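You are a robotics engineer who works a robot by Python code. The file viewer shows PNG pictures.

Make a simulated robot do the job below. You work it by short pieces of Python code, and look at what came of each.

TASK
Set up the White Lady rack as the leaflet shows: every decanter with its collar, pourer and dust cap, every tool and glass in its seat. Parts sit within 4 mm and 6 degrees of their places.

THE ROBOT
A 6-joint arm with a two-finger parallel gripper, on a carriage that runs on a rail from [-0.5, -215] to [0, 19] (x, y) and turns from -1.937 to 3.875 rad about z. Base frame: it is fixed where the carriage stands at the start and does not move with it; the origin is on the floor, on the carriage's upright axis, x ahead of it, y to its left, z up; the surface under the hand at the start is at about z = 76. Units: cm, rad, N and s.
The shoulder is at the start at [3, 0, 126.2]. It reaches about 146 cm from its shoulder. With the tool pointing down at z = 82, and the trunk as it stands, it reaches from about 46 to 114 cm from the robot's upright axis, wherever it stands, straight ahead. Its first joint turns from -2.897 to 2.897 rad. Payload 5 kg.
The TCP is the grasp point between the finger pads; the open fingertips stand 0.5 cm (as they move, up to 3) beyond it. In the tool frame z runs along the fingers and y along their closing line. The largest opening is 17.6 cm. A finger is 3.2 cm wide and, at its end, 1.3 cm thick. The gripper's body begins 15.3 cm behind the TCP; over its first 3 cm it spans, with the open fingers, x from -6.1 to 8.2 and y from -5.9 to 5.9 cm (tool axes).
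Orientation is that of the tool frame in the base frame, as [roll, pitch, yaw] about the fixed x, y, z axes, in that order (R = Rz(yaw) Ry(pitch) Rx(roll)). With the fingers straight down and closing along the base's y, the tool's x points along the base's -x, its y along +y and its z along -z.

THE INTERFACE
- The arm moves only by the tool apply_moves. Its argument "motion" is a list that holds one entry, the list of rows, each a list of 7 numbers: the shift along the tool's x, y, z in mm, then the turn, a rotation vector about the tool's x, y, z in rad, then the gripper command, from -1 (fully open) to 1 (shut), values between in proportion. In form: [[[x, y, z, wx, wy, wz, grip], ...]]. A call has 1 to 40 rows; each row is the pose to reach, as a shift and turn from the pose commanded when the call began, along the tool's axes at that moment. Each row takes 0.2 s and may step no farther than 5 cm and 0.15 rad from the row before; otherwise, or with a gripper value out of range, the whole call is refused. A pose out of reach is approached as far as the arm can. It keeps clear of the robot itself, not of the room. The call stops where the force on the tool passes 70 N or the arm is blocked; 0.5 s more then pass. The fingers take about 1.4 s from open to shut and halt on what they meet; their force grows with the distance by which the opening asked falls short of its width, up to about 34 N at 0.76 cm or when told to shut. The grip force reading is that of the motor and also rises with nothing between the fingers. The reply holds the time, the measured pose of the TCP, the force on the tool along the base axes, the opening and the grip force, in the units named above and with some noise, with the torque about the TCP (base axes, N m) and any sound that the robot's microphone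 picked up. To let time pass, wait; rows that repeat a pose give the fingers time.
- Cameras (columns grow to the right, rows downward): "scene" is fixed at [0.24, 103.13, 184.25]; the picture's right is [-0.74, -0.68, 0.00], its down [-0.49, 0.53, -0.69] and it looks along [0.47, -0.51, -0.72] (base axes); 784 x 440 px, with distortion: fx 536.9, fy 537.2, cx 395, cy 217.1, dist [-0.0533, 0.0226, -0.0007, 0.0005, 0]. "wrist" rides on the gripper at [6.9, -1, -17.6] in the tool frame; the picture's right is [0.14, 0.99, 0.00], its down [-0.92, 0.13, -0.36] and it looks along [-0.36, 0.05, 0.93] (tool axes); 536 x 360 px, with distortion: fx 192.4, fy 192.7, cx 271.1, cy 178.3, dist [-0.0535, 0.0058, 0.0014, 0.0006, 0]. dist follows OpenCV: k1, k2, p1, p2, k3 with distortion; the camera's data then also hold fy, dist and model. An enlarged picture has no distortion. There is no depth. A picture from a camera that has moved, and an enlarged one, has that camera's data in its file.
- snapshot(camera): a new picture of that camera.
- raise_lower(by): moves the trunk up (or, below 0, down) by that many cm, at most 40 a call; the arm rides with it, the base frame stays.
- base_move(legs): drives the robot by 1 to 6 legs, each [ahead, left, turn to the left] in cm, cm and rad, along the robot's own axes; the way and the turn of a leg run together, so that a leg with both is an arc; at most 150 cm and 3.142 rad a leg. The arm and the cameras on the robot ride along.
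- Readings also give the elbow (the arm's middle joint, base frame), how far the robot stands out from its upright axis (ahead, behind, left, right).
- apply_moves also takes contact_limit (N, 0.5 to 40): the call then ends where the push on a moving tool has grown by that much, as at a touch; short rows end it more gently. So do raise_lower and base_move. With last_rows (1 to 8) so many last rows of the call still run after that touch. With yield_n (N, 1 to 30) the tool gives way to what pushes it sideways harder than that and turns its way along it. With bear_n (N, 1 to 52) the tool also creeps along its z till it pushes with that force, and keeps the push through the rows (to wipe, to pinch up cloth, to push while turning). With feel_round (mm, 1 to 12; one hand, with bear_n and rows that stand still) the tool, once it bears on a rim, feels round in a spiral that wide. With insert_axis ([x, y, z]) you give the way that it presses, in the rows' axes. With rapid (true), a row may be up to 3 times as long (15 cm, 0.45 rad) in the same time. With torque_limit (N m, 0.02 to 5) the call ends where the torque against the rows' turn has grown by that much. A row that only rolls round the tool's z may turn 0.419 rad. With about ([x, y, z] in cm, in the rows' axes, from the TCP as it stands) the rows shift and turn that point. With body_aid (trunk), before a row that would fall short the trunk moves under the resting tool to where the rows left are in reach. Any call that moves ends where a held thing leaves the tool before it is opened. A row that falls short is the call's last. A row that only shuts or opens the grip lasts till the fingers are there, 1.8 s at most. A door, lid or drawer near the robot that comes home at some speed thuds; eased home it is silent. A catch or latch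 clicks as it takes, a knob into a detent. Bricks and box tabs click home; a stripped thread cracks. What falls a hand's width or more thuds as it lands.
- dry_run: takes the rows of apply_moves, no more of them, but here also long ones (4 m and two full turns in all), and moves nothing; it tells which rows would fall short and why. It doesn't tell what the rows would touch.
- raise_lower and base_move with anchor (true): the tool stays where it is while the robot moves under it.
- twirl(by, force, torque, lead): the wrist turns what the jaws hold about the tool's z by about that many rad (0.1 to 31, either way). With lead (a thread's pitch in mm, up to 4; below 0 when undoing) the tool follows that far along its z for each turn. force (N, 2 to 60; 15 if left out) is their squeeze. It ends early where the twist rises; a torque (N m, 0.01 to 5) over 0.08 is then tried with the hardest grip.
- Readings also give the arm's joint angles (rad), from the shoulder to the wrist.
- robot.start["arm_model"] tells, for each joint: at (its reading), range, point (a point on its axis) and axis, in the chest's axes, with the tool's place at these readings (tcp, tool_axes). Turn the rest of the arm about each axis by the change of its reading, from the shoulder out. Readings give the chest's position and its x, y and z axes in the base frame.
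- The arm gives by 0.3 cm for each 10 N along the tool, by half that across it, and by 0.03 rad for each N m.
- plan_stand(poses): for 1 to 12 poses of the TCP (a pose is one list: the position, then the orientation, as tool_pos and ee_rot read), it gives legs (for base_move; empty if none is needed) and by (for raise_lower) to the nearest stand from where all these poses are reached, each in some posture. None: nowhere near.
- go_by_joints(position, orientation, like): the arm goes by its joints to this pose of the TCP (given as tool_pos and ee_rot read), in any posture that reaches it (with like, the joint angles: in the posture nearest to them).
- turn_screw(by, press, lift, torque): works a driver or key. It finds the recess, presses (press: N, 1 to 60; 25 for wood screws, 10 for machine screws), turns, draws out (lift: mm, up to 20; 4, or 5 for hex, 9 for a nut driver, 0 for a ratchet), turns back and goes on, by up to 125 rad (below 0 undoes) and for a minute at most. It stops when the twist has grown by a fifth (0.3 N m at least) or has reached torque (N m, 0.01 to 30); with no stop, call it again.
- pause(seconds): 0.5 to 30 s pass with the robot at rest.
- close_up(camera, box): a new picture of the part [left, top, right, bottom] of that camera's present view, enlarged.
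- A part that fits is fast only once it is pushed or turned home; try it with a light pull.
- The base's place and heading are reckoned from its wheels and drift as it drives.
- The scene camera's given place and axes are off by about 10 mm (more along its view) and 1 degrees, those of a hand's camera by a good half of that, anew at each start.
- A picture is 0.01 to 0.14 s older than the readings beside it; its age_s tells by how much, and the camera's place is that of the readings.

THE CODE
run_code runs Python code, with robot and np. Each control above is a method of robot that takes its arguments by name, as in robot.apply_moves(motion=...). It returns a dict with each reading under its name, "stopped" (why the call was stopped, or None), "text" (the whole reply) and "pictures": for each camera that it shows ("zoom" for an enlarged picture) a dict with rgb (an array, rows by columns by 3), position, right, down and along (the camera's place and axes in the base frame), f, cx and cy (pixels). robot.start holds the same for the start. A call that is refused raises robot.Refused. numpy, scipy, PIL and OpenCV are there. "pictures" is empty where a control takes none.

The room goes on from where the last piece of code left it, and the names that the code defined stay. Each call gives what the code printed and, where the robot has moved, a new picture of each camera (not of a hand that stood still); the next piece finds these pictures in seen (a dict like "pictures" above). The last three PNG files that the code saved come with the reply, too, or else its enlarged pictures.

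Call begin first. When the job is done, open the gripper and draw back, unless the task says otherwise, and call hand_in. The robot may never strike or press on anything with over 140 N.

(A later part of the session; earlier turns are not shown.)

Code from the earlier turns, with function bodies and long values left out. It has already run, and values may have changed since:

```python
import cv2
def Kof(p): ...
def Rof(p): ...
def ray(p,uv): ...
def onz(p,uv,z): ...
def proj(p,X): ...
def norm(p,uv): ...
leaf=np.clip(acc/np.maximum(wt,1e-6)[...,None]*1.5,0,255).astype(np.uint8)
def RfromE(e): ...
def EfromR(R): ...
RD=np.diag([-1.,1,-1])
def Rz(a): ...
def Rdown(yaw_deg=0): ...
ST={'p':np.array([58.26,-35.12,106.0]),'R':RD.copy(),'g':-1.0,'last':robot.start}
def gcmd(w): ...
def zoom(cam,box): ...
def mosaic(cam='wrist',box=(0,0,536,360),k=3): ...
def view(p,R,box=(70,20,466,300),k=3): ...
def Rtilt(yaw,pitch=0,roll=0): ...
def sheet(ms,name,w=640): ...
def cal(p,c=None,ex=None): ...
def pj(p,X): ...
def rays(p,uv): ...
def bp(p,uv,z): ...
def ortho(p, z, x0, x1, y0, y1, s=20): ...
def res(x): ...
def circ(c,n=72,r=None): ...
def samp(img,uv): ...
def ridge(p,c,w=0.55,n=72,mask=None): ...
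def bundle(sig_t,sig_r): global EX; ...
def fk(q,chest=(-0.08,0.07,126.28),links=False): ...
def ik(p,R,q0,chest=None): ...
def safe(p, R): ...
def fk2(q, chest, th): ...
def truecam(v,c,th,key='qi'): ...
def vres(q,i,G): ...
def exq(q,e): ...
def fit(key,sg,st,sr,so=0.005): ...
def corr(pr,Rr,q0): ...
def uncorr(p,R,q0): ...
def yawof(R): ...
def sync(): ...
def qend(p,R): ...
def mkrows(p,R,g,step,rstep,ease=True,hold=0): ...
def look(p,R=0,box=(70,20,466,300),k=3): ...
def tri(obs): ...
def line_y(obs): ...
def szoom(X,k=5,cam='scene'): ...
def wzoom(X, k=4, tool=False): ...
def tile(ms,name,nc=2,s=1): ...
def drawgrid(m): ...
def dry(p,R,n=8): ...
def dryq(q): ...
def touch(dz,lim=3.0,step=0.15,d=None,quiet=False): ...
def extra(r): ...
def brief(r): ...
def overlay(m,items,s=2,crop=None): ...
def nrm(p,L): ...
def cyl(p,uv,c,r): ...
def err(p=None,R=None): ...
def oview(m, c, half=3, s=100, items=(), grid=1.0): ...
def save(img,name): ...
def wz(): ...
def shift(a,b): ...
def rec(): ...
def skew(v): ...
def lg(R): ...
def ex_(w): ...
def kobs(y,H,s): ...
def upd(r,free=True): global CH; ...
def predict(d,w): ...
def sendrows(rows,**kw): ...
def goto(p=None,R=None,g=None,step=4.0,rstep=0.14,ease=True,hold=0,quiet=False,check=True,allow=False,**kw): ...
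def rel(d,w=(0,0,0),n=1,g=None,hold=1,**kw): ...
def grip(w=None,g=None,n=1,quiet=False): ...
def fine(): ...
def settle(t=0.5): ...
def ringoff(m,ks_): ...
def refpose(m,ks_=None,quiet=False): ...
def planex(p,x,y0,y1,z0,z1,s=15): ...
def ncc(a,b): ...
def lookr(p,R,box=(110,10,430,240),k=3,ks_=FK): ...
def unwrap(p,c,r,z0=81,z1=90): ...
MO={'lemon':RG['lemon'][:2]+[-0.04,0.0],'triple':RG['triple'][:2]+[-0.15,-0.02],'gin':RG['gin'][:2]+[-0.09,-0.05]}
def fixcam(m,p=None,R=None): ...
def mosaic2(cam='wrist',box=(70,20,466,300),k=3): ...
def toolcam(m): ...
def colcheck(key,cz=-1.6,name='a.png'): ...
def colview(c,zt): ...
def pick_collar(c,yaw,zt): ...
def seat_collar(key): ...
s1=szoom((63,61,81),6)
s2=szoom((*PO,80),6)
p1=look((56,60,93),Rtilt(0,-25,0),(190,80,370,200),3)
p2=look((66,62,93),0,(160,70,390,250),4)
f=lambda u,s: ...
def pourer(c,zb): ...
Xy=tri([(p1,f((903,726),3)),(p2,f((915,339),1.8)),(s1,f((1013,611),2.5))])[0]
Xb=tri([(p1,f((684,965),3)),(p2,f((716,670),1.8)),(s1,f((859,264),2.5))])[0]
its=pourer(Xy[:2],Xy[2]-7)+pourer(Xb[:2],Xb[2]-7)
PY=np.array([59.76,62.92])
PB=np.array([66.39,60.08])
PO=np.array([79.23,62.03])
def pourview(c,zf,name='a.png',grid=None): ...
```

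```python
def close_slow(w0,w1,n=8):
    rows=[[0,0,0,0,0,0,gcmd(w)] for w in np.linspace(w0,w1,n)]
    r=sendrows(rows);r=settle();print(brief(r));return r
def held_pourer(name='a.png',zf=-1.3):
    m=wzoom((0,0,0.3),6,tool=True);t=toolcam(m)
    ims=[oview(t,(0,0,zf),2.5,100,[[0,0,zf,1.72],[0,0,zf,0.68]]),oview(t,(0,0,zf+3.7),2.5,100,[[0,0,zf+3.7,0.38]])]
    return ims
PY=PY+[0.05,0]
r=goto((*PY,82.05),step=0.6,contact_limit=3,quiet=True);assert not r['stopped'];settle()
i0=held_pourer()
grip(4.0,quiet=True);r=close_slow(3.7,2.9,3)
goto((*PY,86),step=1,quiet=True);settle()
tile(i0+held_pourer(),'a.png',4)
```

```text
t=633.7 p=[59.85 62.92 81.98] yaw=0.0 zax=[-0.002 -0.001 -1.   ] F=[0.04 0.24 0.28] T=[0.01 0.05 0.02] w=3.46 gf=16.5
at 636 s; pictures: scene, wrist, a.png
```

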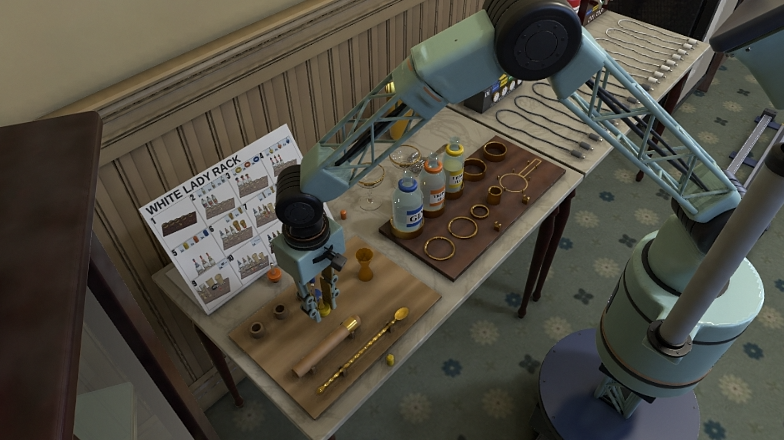

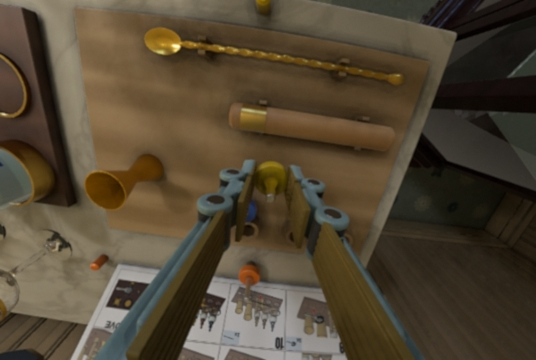

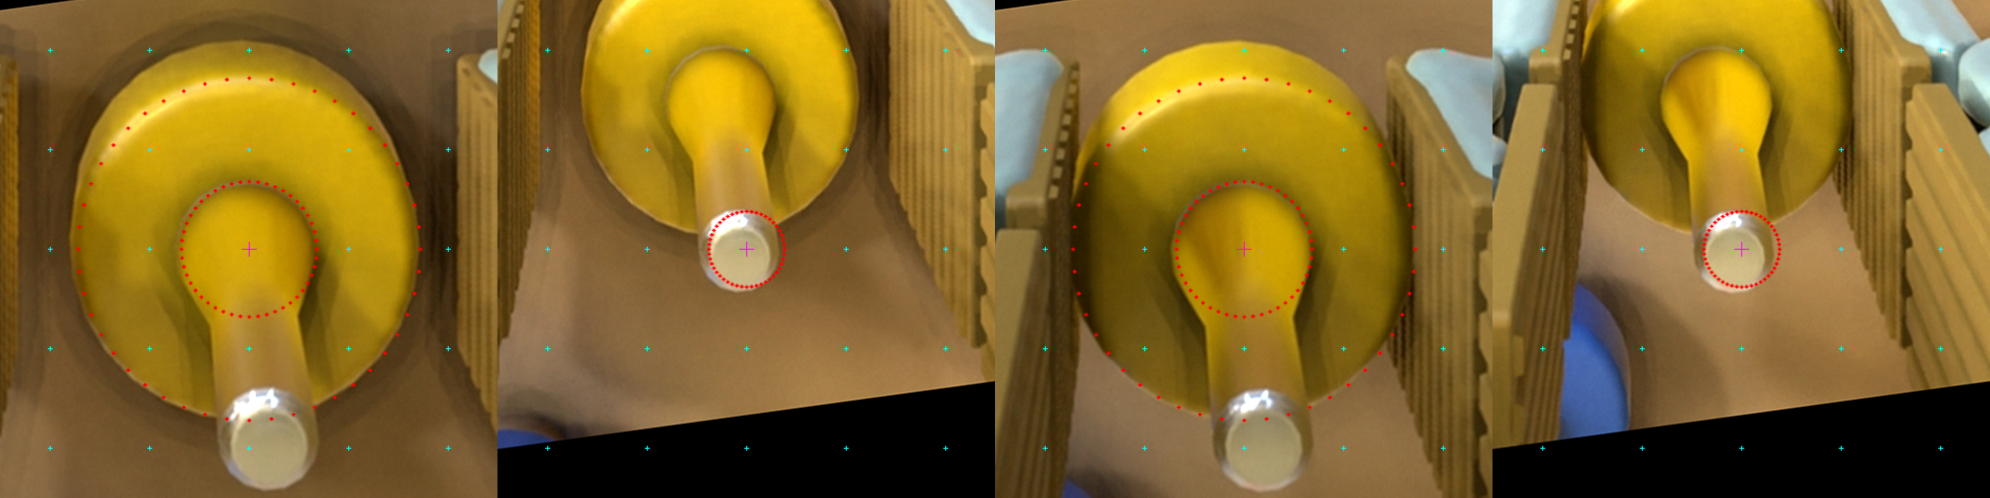

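```python
def pcheck(key,zf=-1.3,name='a.png'):
    m2=wzoom((0,0,3.5),6,tool=True);t=toolcam(m2);s=szoom((*MO[key],97),6)
    zn=97-ST['p'][2];cn=MO[key]-ST['p'][:2];print('neck pred',cn,zn)
    i2=oview(t,(0,0,zf),3,100,[[0,0,zf,1.72],[0,0,zf,0.68]])
    i3=oview(t,(0,0,zn),3,100,[[0,0,zn,1.4],[0,0,zn,0.97]])
    zc=ST['p'][2]+zf;u=(pj(s,np.array([*MO[key],97.5]))*4).astype(int)
    i4=overlay(s,[[*MO[key],97,1.4],[*MO[key],97,0.97],([*MO[key],zc-1.2,1.72],(0,255,0)),([*MO[key],zc-3.0,0.9],(0,255,0))],4)[u[1]-300:u[1]+300,u[0]-300:u[0]+300]
    tile([i2,i3,i4],name,3)
goto((*PY,98),0,quiet=True);goto((66,42,107),0,quiet=True)
c=MO['lemon']+[-0.05,0.05]
goto((*c,107),0,quiet=True);goto((*c,102.3),0,step=1.5,quiet=True);fine();settle()
pcheck('lemon')
```

```text
fine e [ 0.001 -0.016  0.026] w [ 0.199  1.859 -1.144] sd [0.046 0.044 0.055]
neck pred [ 0.051 -0.066] -5.274435736798111
at 646 s; pictures: scene, wrist, a.png
```

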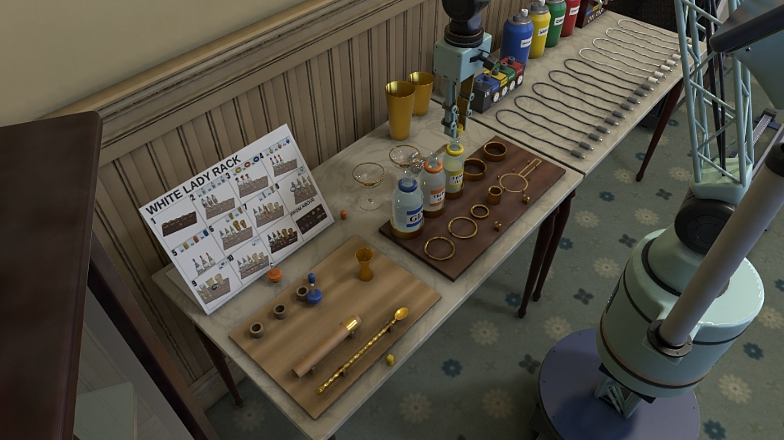

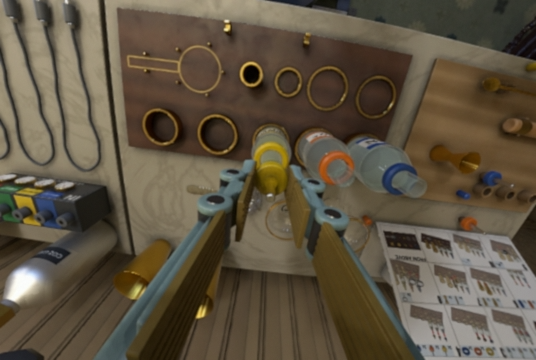

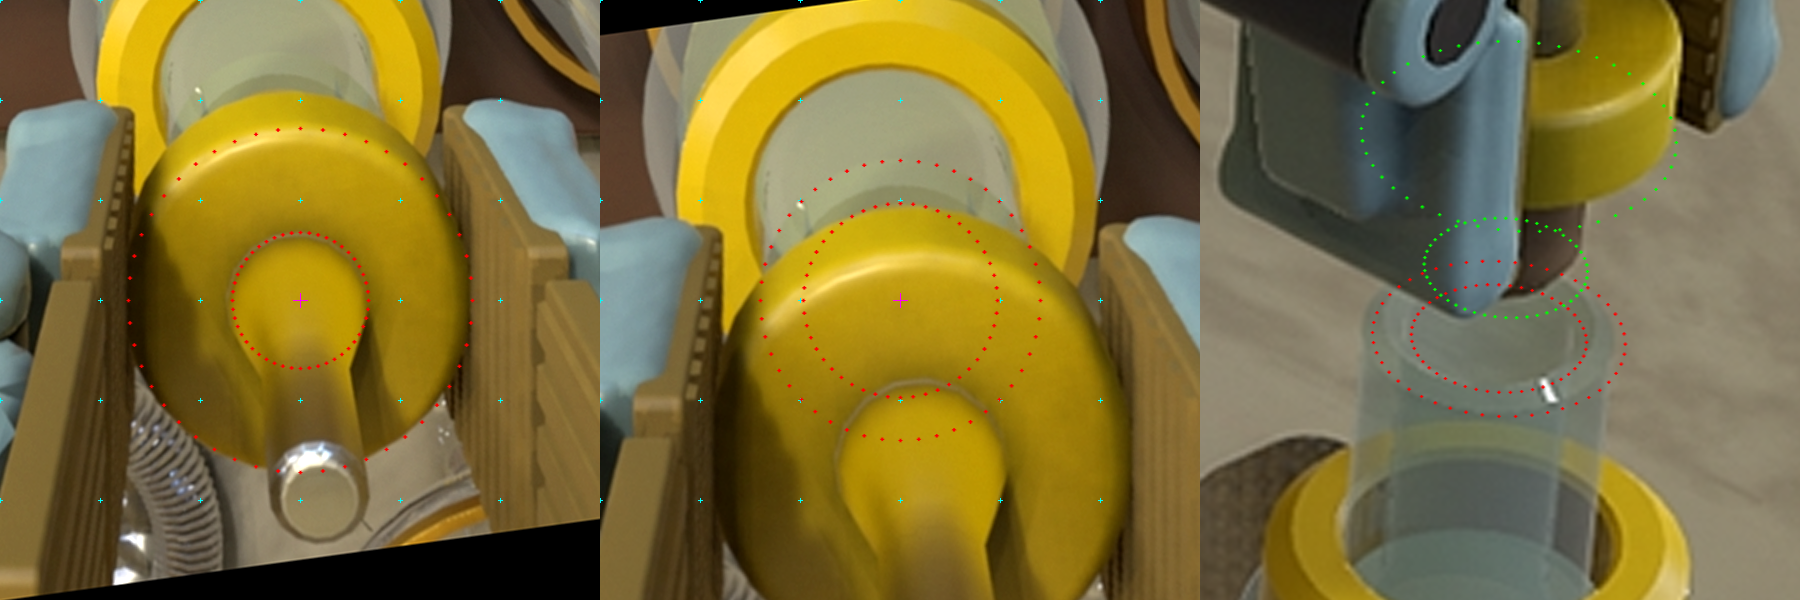

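```python
rel([0.09,0.03,-0.6],hold=2);settle()
pcheck('lemon',-1.05)
```

```text
neck pred [-0.013 -0.119] -4.745656229054262
at 647 s; pictures: scene, wrist, a.png
```

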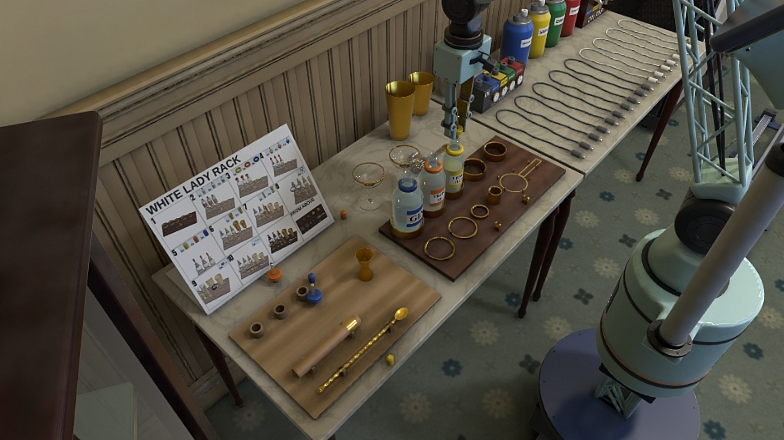

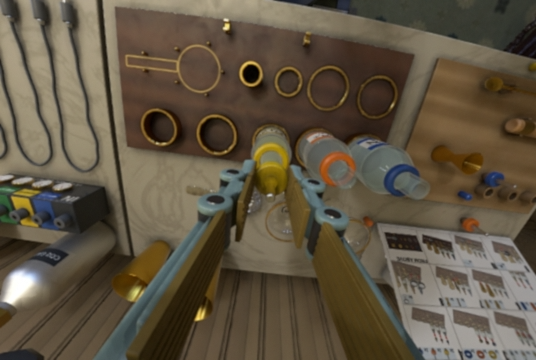

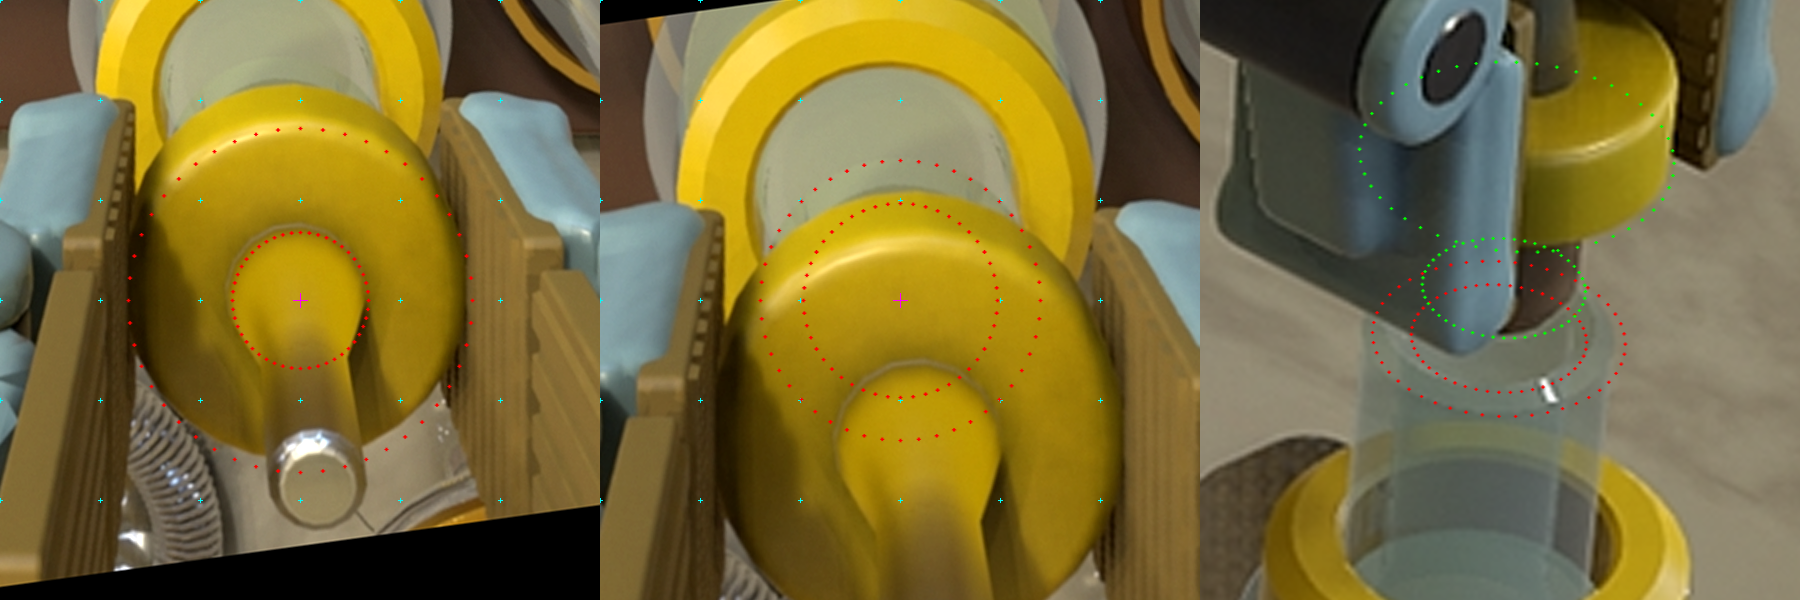

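```python
rel([0.04,0,0])
r=touch(2.9,lim=3.0,step=0.08);print(brief(settle()))
s=szoom((*MO['lemon'],97),6);save(overlay(s,[],2.5)[200:900,600:1400],'b.png')
```

```text
>> ['heard: snap']
t=654.7 p=[66.02  7.8  99.3 ] yaw=0.1 zax=[ 0.002 -0.003 -1.   ] F=[0.3 0.4 0.3] T=[-0.02  0.02  0.02] w=3.46 gf=17.1 STOP:stopped in row 34: the force on the tool changed by as much as was asked; t
t=655.2 p=[66.02  7.8  99.3 ] yaw=0.0 zax=[ 0.002 -0.002 -1.   ] F=[-0.25  0.36 -0.18] T=[-0.05 -0.01 -0.01] w=3.46 gf=17.2
at 655 s; pictures: scene, wrist, b.png
```

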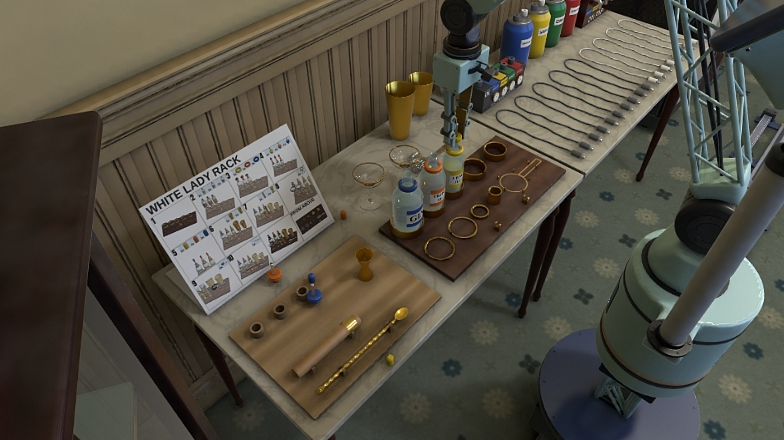

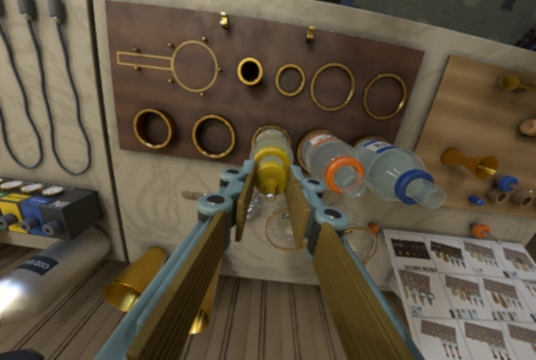

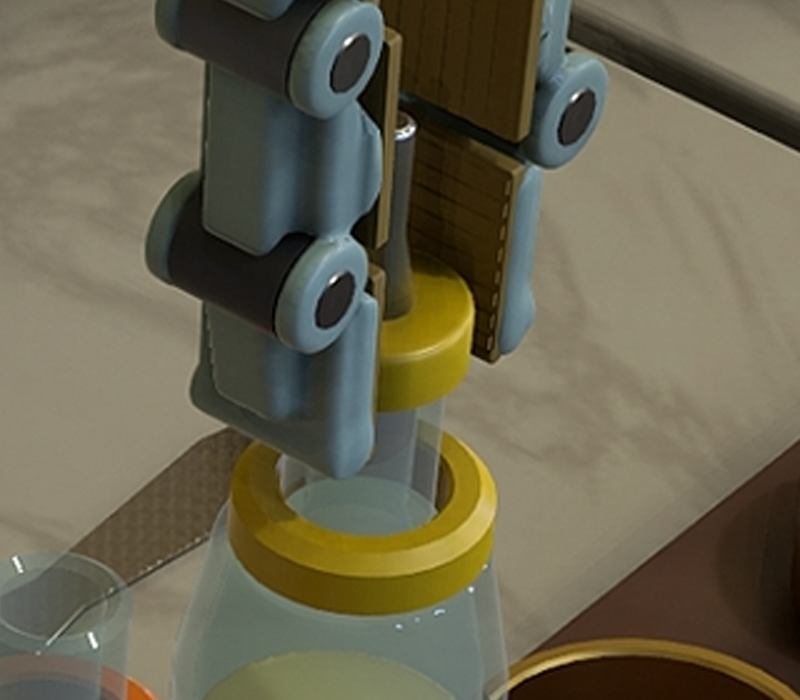

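```python
z0=ST['p'][2]
r=touch(0.6,lim=7,step=0.05);print(brief(settle()))
r=touch(0.35,lim=2.0,step=0.04,d=(0,0,1));print(brief(settle()))
r=touch(0.7,lim=4,step=0.05);print(brief(settle()))
grip(4.0,quiet=True);grip(4.8,quiet=True)
goto((*MO['lemon'],107.5),0,step=1.5,quiet=True)
s=szoom((*MO['lemon'],97),6);save(overlay(s,[[*MO['lemon'],97,1.72],[*MO['lemon'],101.9,0.38]],2.5)[200:900,600:1400],'b.png')
```

```text
t=657.1 p=[66.03  7.82 99.3 ] yaw=0.0 zax=[ 0.003 -0.004 -1.   ] F=[-0.7 -0.3 -0.2] T=[-0.06  0.   -0.02] w=3.46 gf=17.4 STOP:stopped in row 7: the force on the tool changed by as much as was asked; th
t=657.7 p=[66.11  7.86 99.34] yaw=0.0 zax=[-0.004 -0.002 -1.   ] F=[-0.82 -0.79 -0.52] T=[-0.12  0.01 -0.01] w=3.46 gf=16.7
t=659.0 p=[66.1   7.87 99.35] yaw=0.0 zax=[ 0.001 -0.    -1.   ] F=[-0.3 -0.1 -0.7] T=[-0.12  0.02  0.  ] w=3.46 gf=17.5 STOP:stopped in row 4: the force on the tool changed by as much as was asked; th
t=659.5 p=[66.11  7.78 99.3 ] yaw=0.0 zax=[ 0.001 -0.    -1.   ] F=[-0.28 -0.1  -0.16] T=[-0.15 -0.06 -0.03] w=3.46 gf=17.5
t=661.3 p=[66.09  7.76 99.27] yaw=0.0 zax=[ 0.002  0.    -1.   ] F=[-0.2  0.4  0.3] T=[-0.12 -0.01 -0.02] w=3.46 gf=16.7 STOP:stopped in row 6: the force on the tool changed by as much as was asked; th
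t=661.8 p=[66.09  7.76 99.27] yaw=0.1 zax=[ 0.002 -0.    -1.   ] F=[ 0.01 -0.22  0.11] T=[-0.29 -0.04 -0.03] w=3.46 gf=17.6
at 665 s; pictures: scene, wrist, b.png
```

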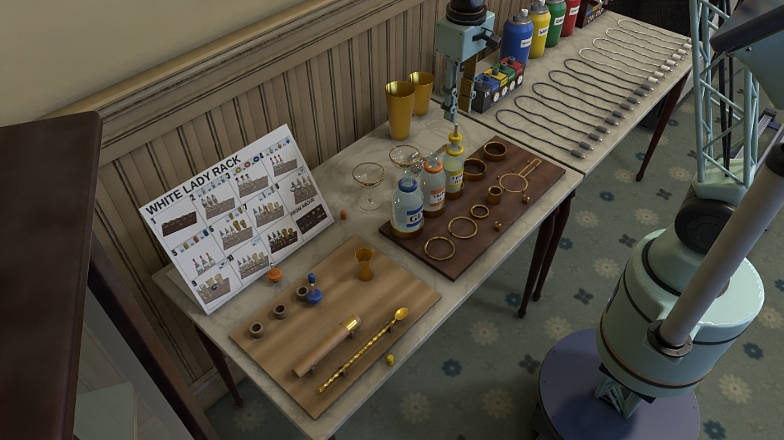

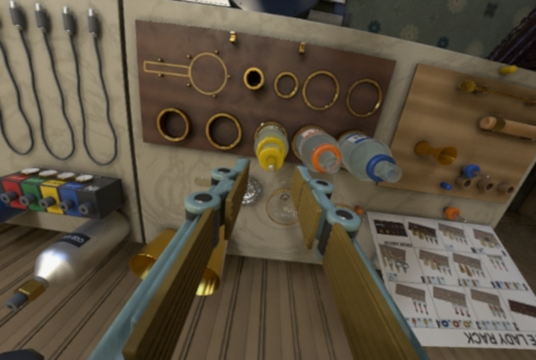

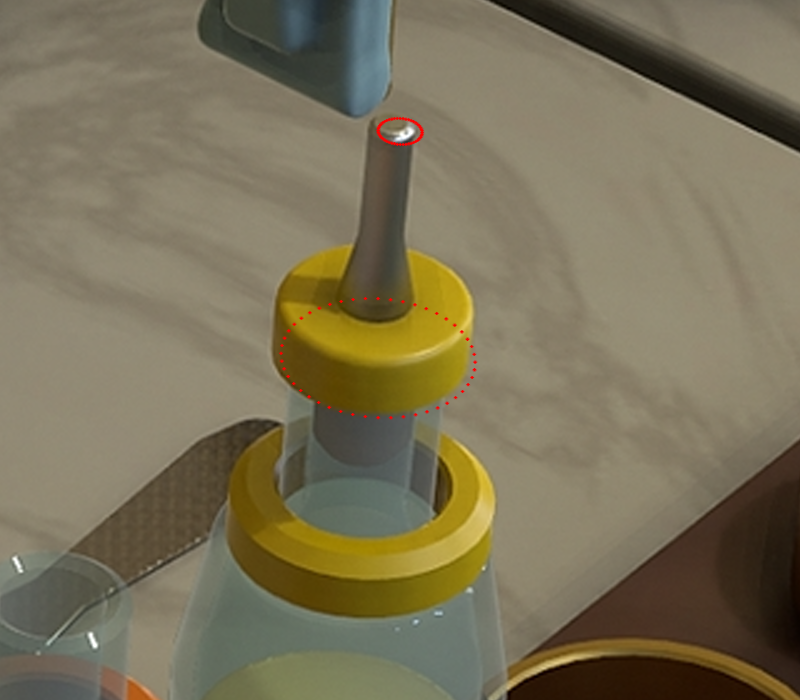

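```python
goto((*MO['lemon'],109),0,quiet=True);goto((68,42,109),0,quiet=True);goto((76,60,98),0,quiet=True)
goto((*PO,92),0,quiet=True);goto((*PO,84.1),0,step=2,quiet=True);fine();settle()
pourview(PO,79.95)
```

```text
fine e [-0.085 -0.081  0.005] w [-1.9    0.106 -0.345] sd [0.038 0.037 0.044]
pred in tool [-0.086 -0.089 -4.144]
at 675 s; pictures: scene, wrist, a.png
```

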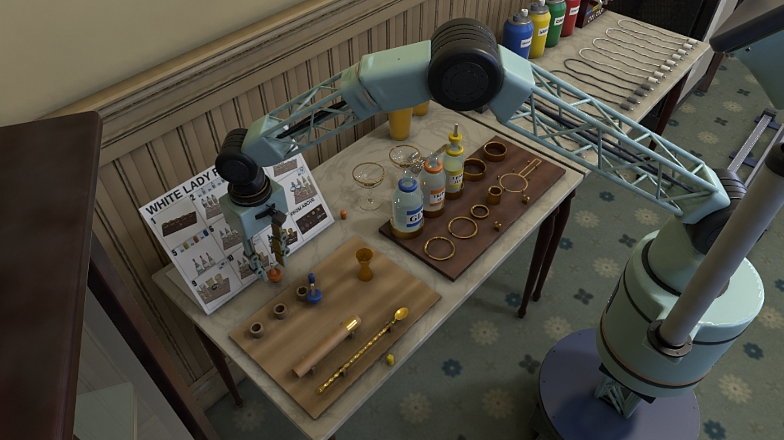

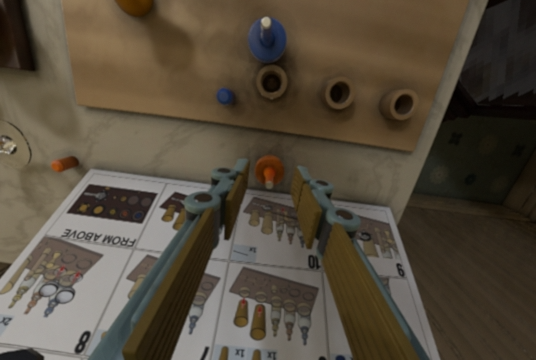

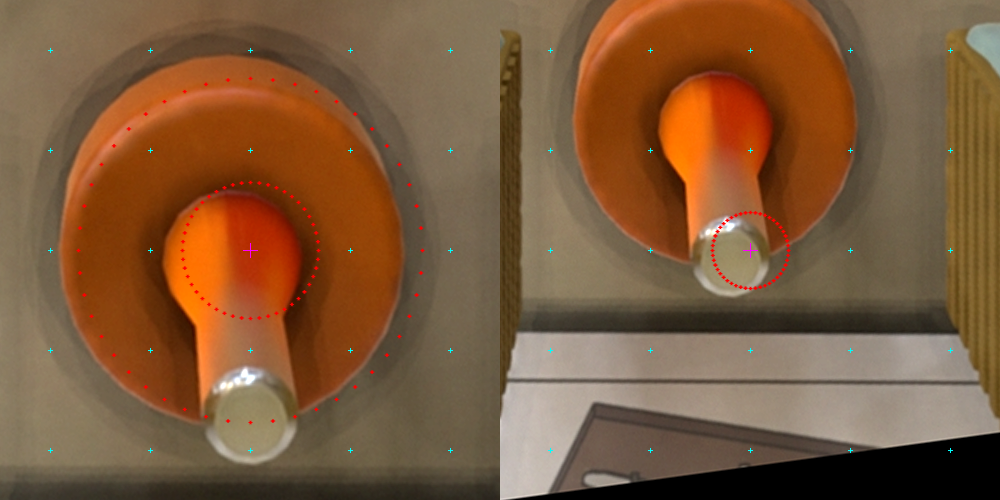

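```python
def pick_pourer(d,zg):
    rel([*d,0]);c=ST['tp'][:2].copy()
    r=goto((*c,zg),step=0.6,contact_limit=3,quiet=True);assert not r['stopped'];settle()
    i0=held_pourer(zf=-1.1)
    grip(4.0,quiet=True);r=close_slow(3.7,2.9,3);assert 3.3<r['grip_width']<3.6
    goto((*c,zg+5),step=1,quiet=True);settle()
    tile(i0+held_pourer(zf=-1.1),'b.png',4)
    return c
c=pick_pourer((0.03,-0.135),81.1)
goto((76,60,98),0,quiet=True);goto((68,42,109),0,quiet=True)
c=MO['triple']+[0.05,0.05]
goto((*c,109),0,quiet=True);goto((*c,101.9),0,step=1.5,quiet=True);fine();settle()
pcheck('triple',-1.1)
```

```text
t=680.3 p=[79.26 61.97 81.07] yaw=0.0 zax=[-0.     0.002 -1.   ] F=[-0.1  -0.13 -0.22] T=[-0.02 -0.01  0.02] w=3.45 gf=19.8
fine e [0.04  0.011 0.036] w [-0.587  0.989  0.09 ] sd [0.036 0.035 0.041]
neck pred [-0.01  -0.039] -4.864192089015404
at 693 s; pictures: scene, wrist, b.png, a.png
```

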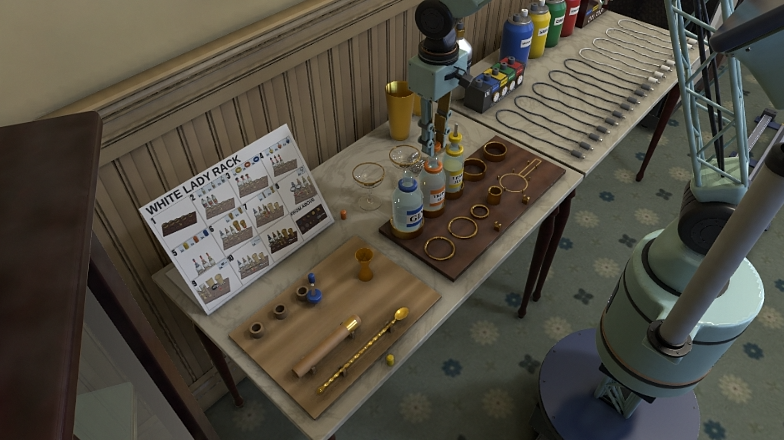

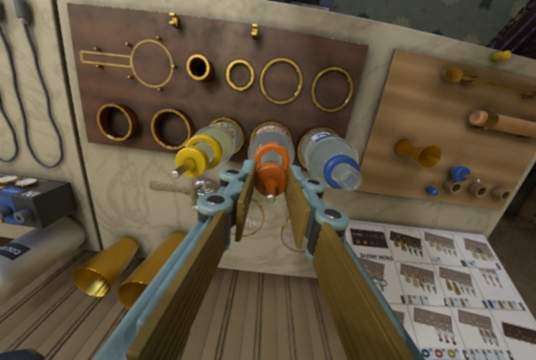

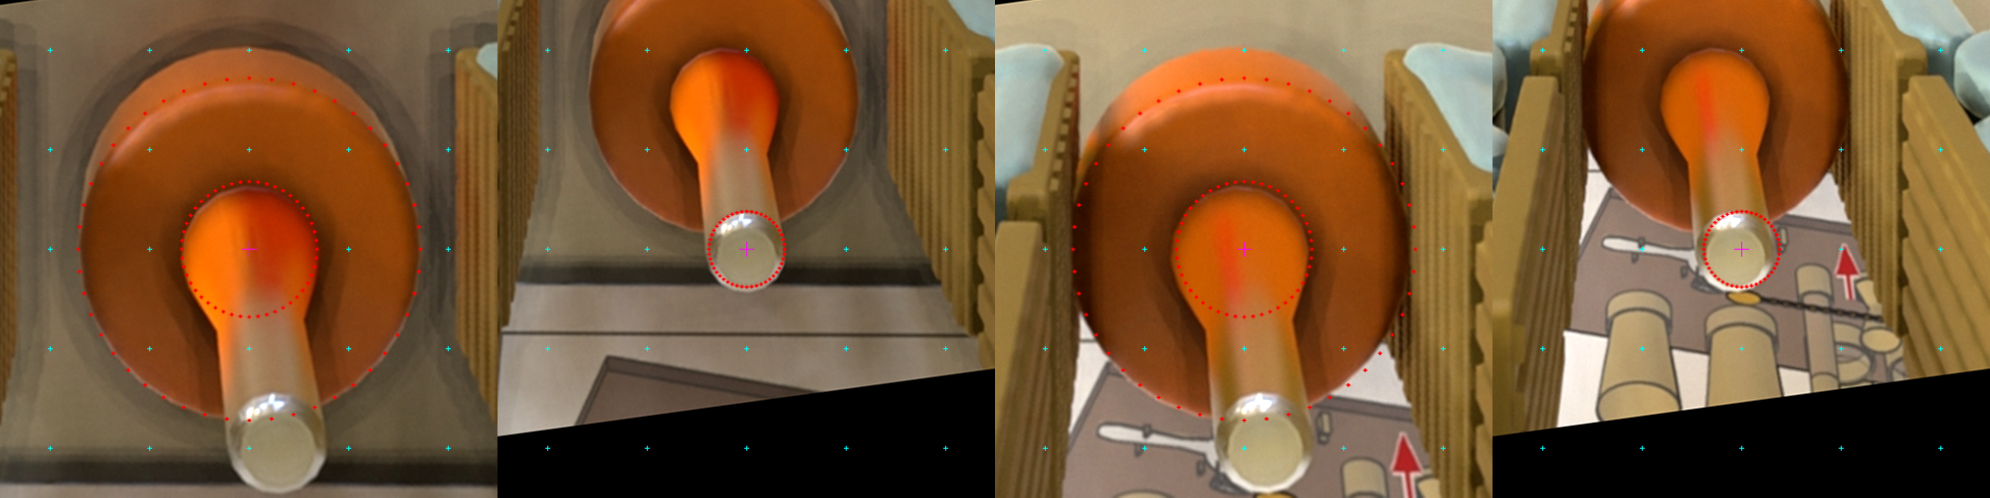

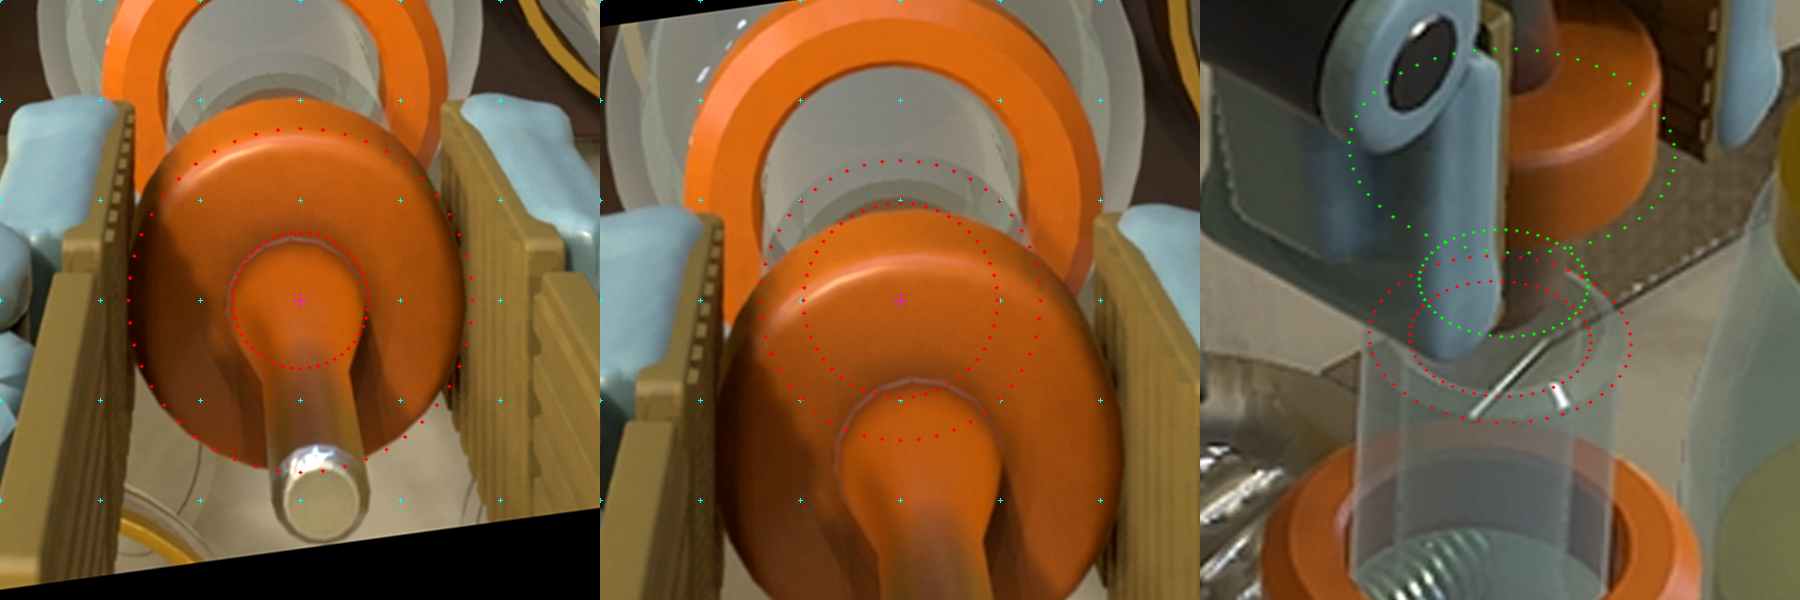

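```python
def seat_pourer(key):
    r=touch(3.1,lim=3.0,step=0.08);print(brief(settle()))
    if ST['p'][2]<99.65:
        r=touch(0.6,lim=7,step=0.05,quiet=True)
        r=touch(0.35,lim=2.0,step=0.04,d=(0,0,1));ok=r['stopped']
        r=touch(0.7,lim=3,step=0.05,quiet=True)
        if ok:
            grip(4.0,quiet=True);grip(4.8,quiet=True)
            goto((*MO[key],109),0,step=1.5,quiet=True)
    s=szoom((*MO[key],97),6);save(overlay(s,[[*MO[key],97,1.72],[*MO[key],101.9,0.38]],2.5)[200:900,600:1400],'b.png')
rel([-0.13,0.02,-0.15],hold=2)
seat_pourer('triple')
```

```text
>> ['heard: snap']
t=700.2 p=[65.65 16.92 99.42] yaw=0.0 zax=[-0.  0. -1.] F=[-1.2  0.1  0.6] T=[ 0.02  0.04 -0.03] w=3.45 gf=19.9 STOP:stopped in row 32: the force on the tool changed by as much as was asked; t
t=700.8 p=[65.65 16.92 99.42] yaw=0.0 zax=[-0.  0. -1.] F=[-0.75  0.55  0.65] T=[0.   0.04 0.  ] w=3.45 gf=19.7
t=703.0 p=[65.61 16.94 99.4 ] yaw=0.0 zax=[ 0.001 -0.    -1.   ] F=[-0.6  1.5  0.2] T=[-0.04 -0.01 -0.03] w=3.45 gf=20.0 STOP:stopped in row 9: the force on the tool changed by as much as was asked; th
t=704.3 p=[65.59 16.94 99.41] yaw=0.0 zax=[ 0.001 -0.    -1.   ] F=[-0.7  0.3  0.3] T=[0.   0.   0.03] w=3.45 gf=19.6 STOP:stopped in row 4: the force on the tool changed by as much as was asked; th
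t=705.6 p=[65.6  16.91 99.42] yaw=0.0 zax=[-0.  0. -1.] F=[-0.8  0.5  0.2] T=[ 0.01  0.08 -0.01] w=3.45 gf=19.4 STOP:stopped in row 4: the force on the tool changed by as much as was asked; th
at 709 s; pictures: scene, wrist, b.png
```

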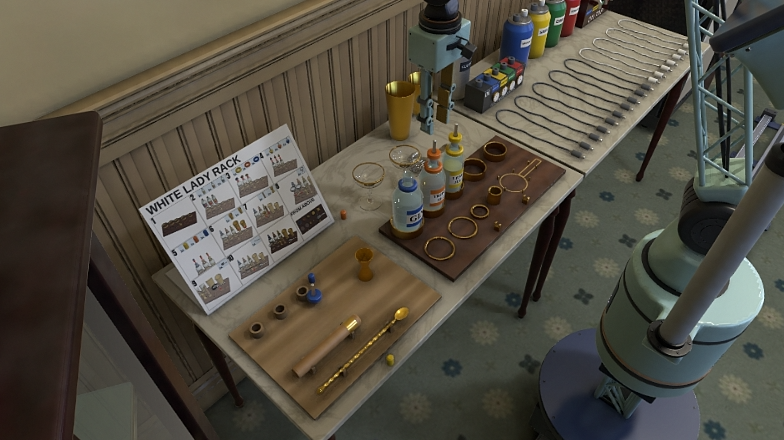

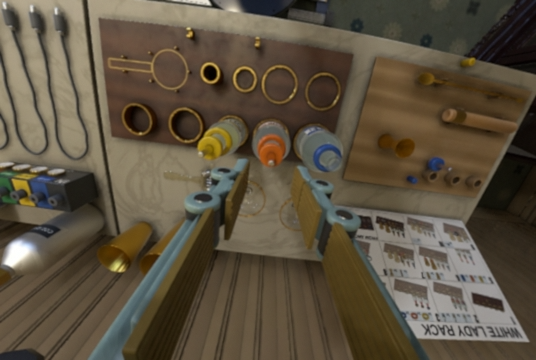

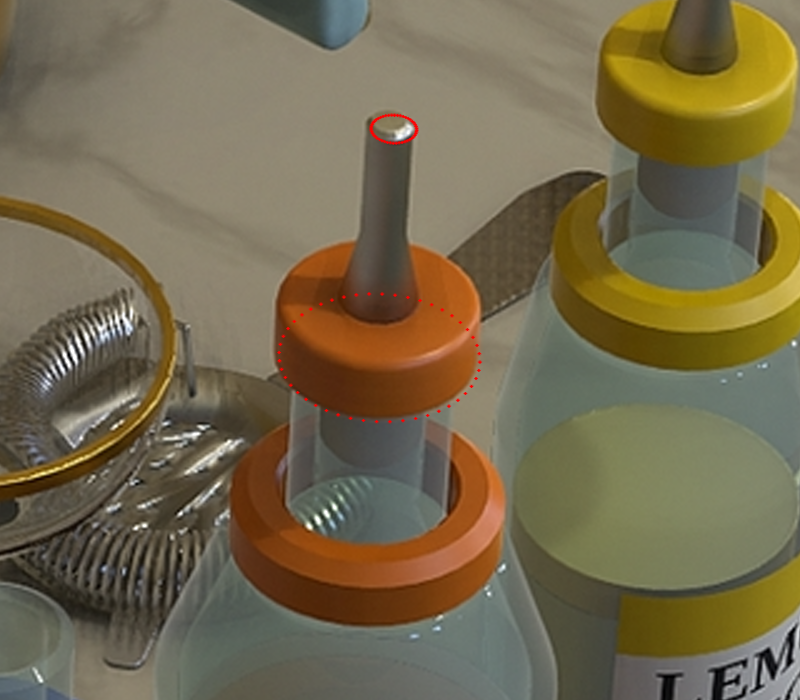

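```python
goto((68,42,109),0,quiet=True);goto((*PB,95),14,quiet=True);goto((*PB,85),14,step=2,quiet=True);fine();settle()
pourview(PB,80.85)
```

```text
fine e [-0.048 -0.041 -0.055] w [ 0.386  1.697 -0.02 ] sd [0.04  0.039 0.046]
pred in tool [-0.066 -0.024 -4.202]
at 717 s; pictures: scene, wrist, a.png
```

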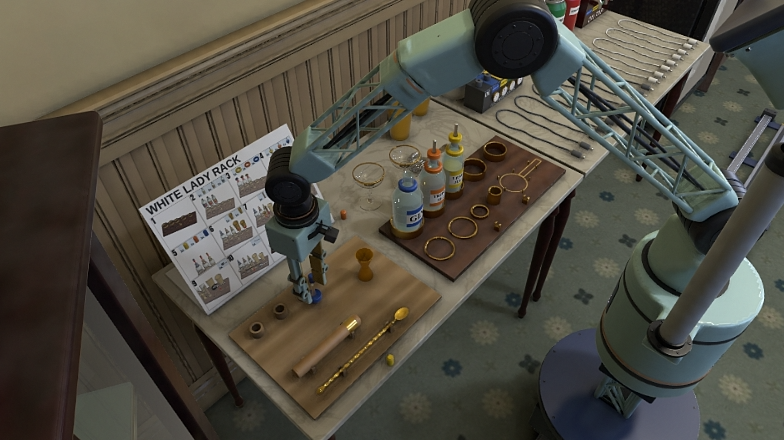

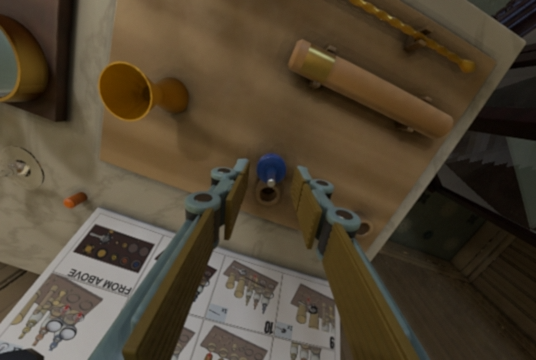

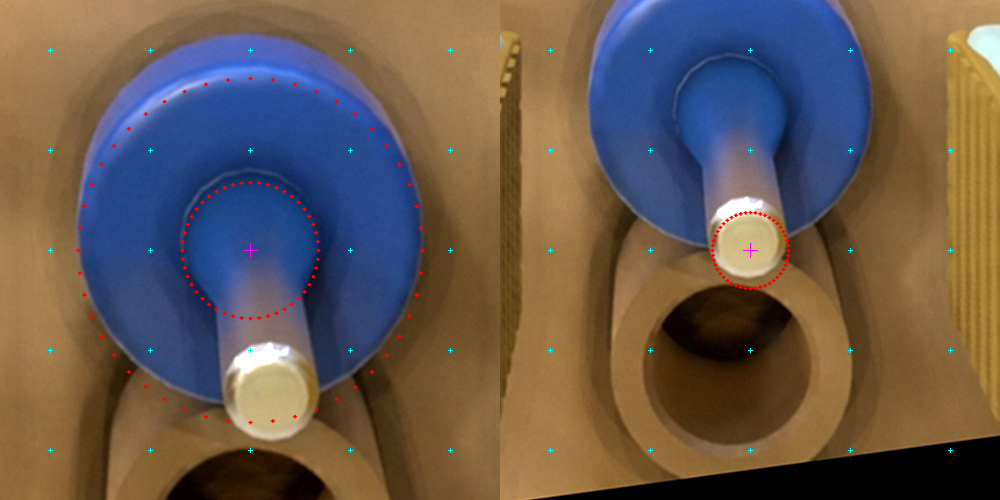

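```python
c=pick_pourer((-0.14,0.01),82.05)
goto((*c,98),0,quiet=True);goto((68,42,109),0,quiet=True)
c=MO['gin']+[-0.05,0.03]
goto((*c,109),0,quiet=True);goto((*c,101.9),0,step=1.5,quiet=True);fine();settle()
pcheck('gin',-1.1)
```

```text
t=722.4 p=[66.23 60.14 82.05] yaw=14.0 zax=[ 0.002 -0.    -1.   ] F=[-0.19 -0.03 -0.12] T=[ 0.02 -0.04  0.  ] w=3.50 gf=19.6
fine e [0.008 0.041 0.016] w [-0.06  -1.043 -0.8  ] sd [0.041 0.04  0.052]
neck pred [0.058 0.011] -4.883519121522923
at 734 s; pictures: scene, wrist, b.png, a.png
```

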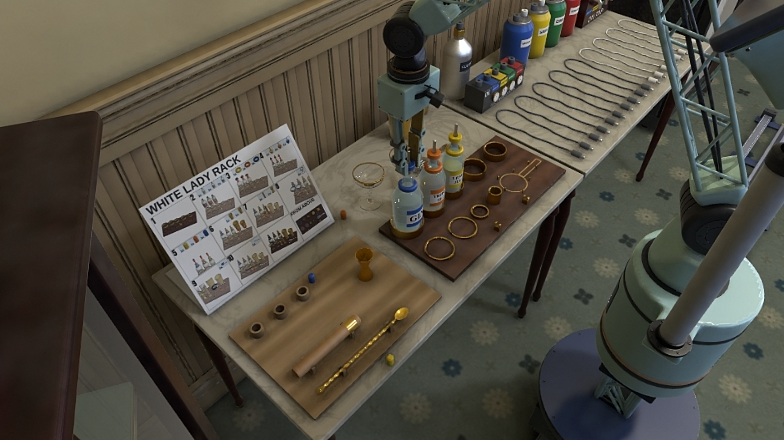

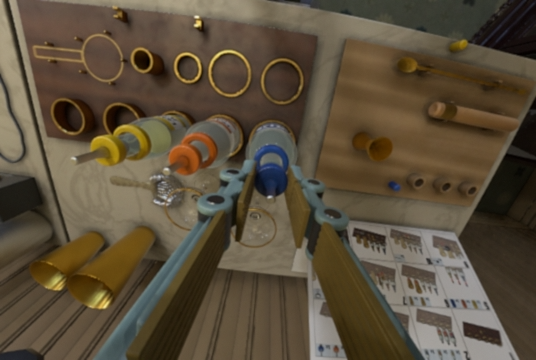

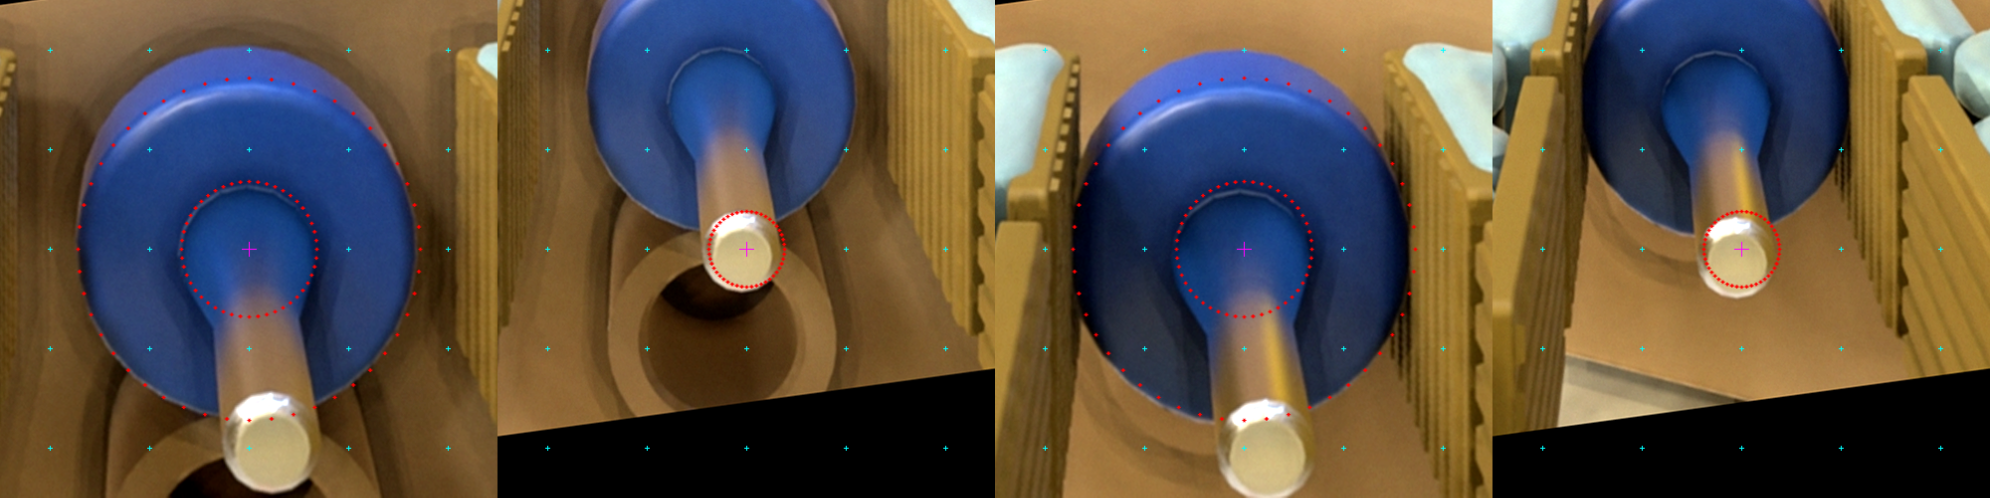

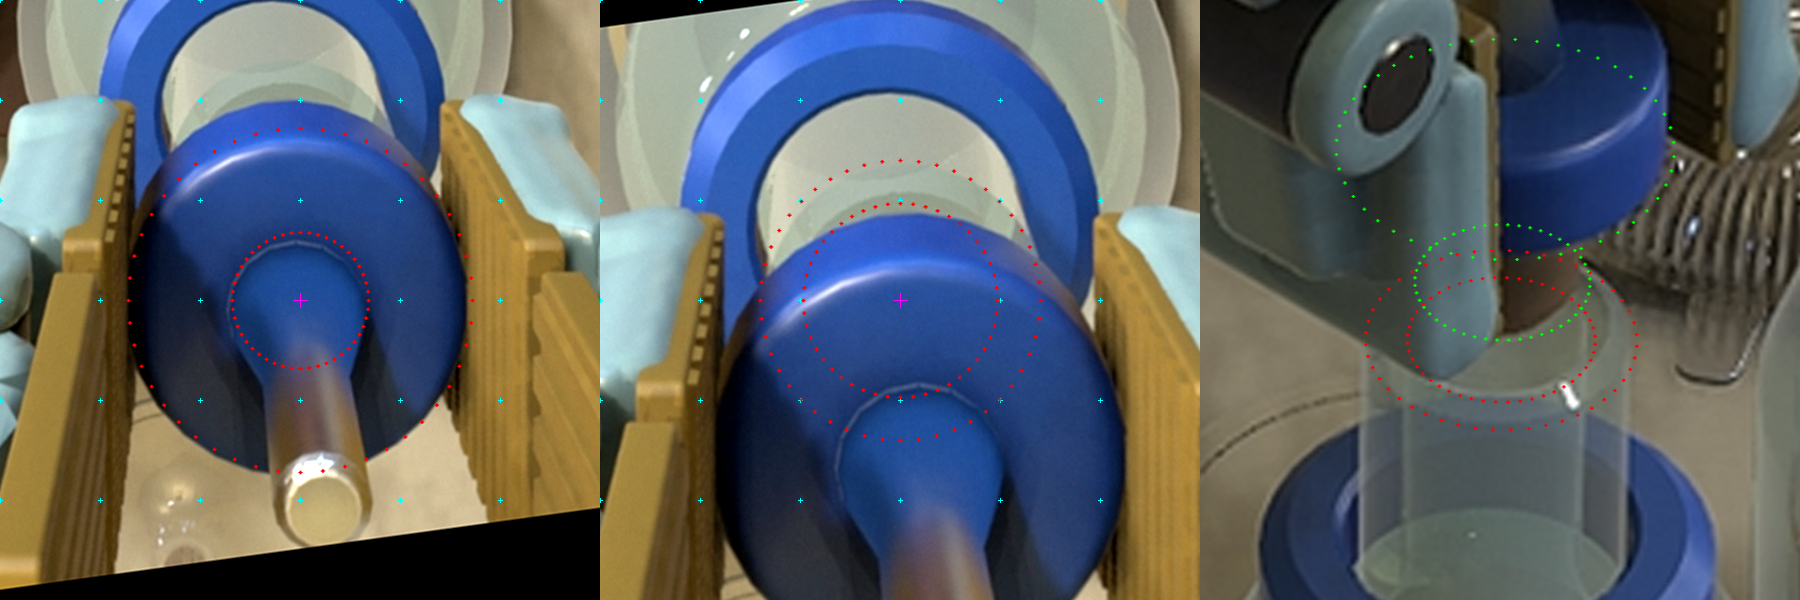

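```python
rel([-0.01,0.02,-0.15],hold=2)
seat_pourer('gin')
KY=np.array([42.3,59.5]);KB=np.array([71.81,56.36]);KO=np.array([82.57,34.95])
def capm(c,zb): return [[*c,zb,0.8],[*c,zb+2.1,0.8],[*c,zb+2.5,0.5]]
ims=[]
for c,zb in ((KY,76.5),(KB,77.5),(KO,76.5)):
    s=szoom((*c,zb+1),6);u=(pj(s,np.array([*c,zb+1.2]))*4).astype(int)
    ims.append(overlay(s,capm(c,zb),4)[u[1]-250:u[1]+250,u[0]-200:u[0]+200])
ims.append(cv2.resize(leaf[540:635,150:250],None,fx=5,fy=5,interpolation=cv2.INTER_CUBIC))
tile(ims,'a.png',4)
```

```text
>> ['heard: snap']
t=741.4 p=[65.82 26.89 99.48] yaw=0.1 zax=[-0.001  0.    -1.   ] F=[-1.7  1.3  0.7] T=[ 0.01 -0.01 -0.02] w=3.50 gf=19.7 STOP:stopped in row 32: the force on the tool changed by as much as was asked; t
t=741.9 p=[65.82 26.89 99.48] yaw=0.1 zax=[-0.001 -0.    -1.   ] F=[-1.43 -0.04  0.74] T=[ 0.01  0.01 -0.04] w=3.50 gf=20.1
t=743.5 p=[65.8  26.9  99.48] yaw=0.1 zax=[-0.001 -0.    -1.   ] F=[-1.3 -0.7  0.1] T=[0.01 0.02 0.  ] w=3.50 gf=19.4 STOP:stopped in row 6: the force on the tool changed by as much as was asked; th
t=744.7 p=[65.82 26.86 99.58] yaw=0.1 zax=[-0.003  0.    -1.   ] F=[-1.  -0.7  0.2] T=[0.02 0.04 0.  ] w=3.50 gf=20.1 STOP:stopped in row 3: the force on the tool changed by as much as was asked; th
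t=745.9 p=[65.8  26.85 99.58] yaw=0.1 zax=[-0.002 -0.    -1.   ] F=[-1.  -0.2 -0.8] T=[ 0.02  0.02 -0.01] w=3.50 gf=19.9 STOP:stopped in row 4: the force on the tool changed by as much as was asked; th
at 750 s; pictures: scene, wrist, b.png, a.png
```

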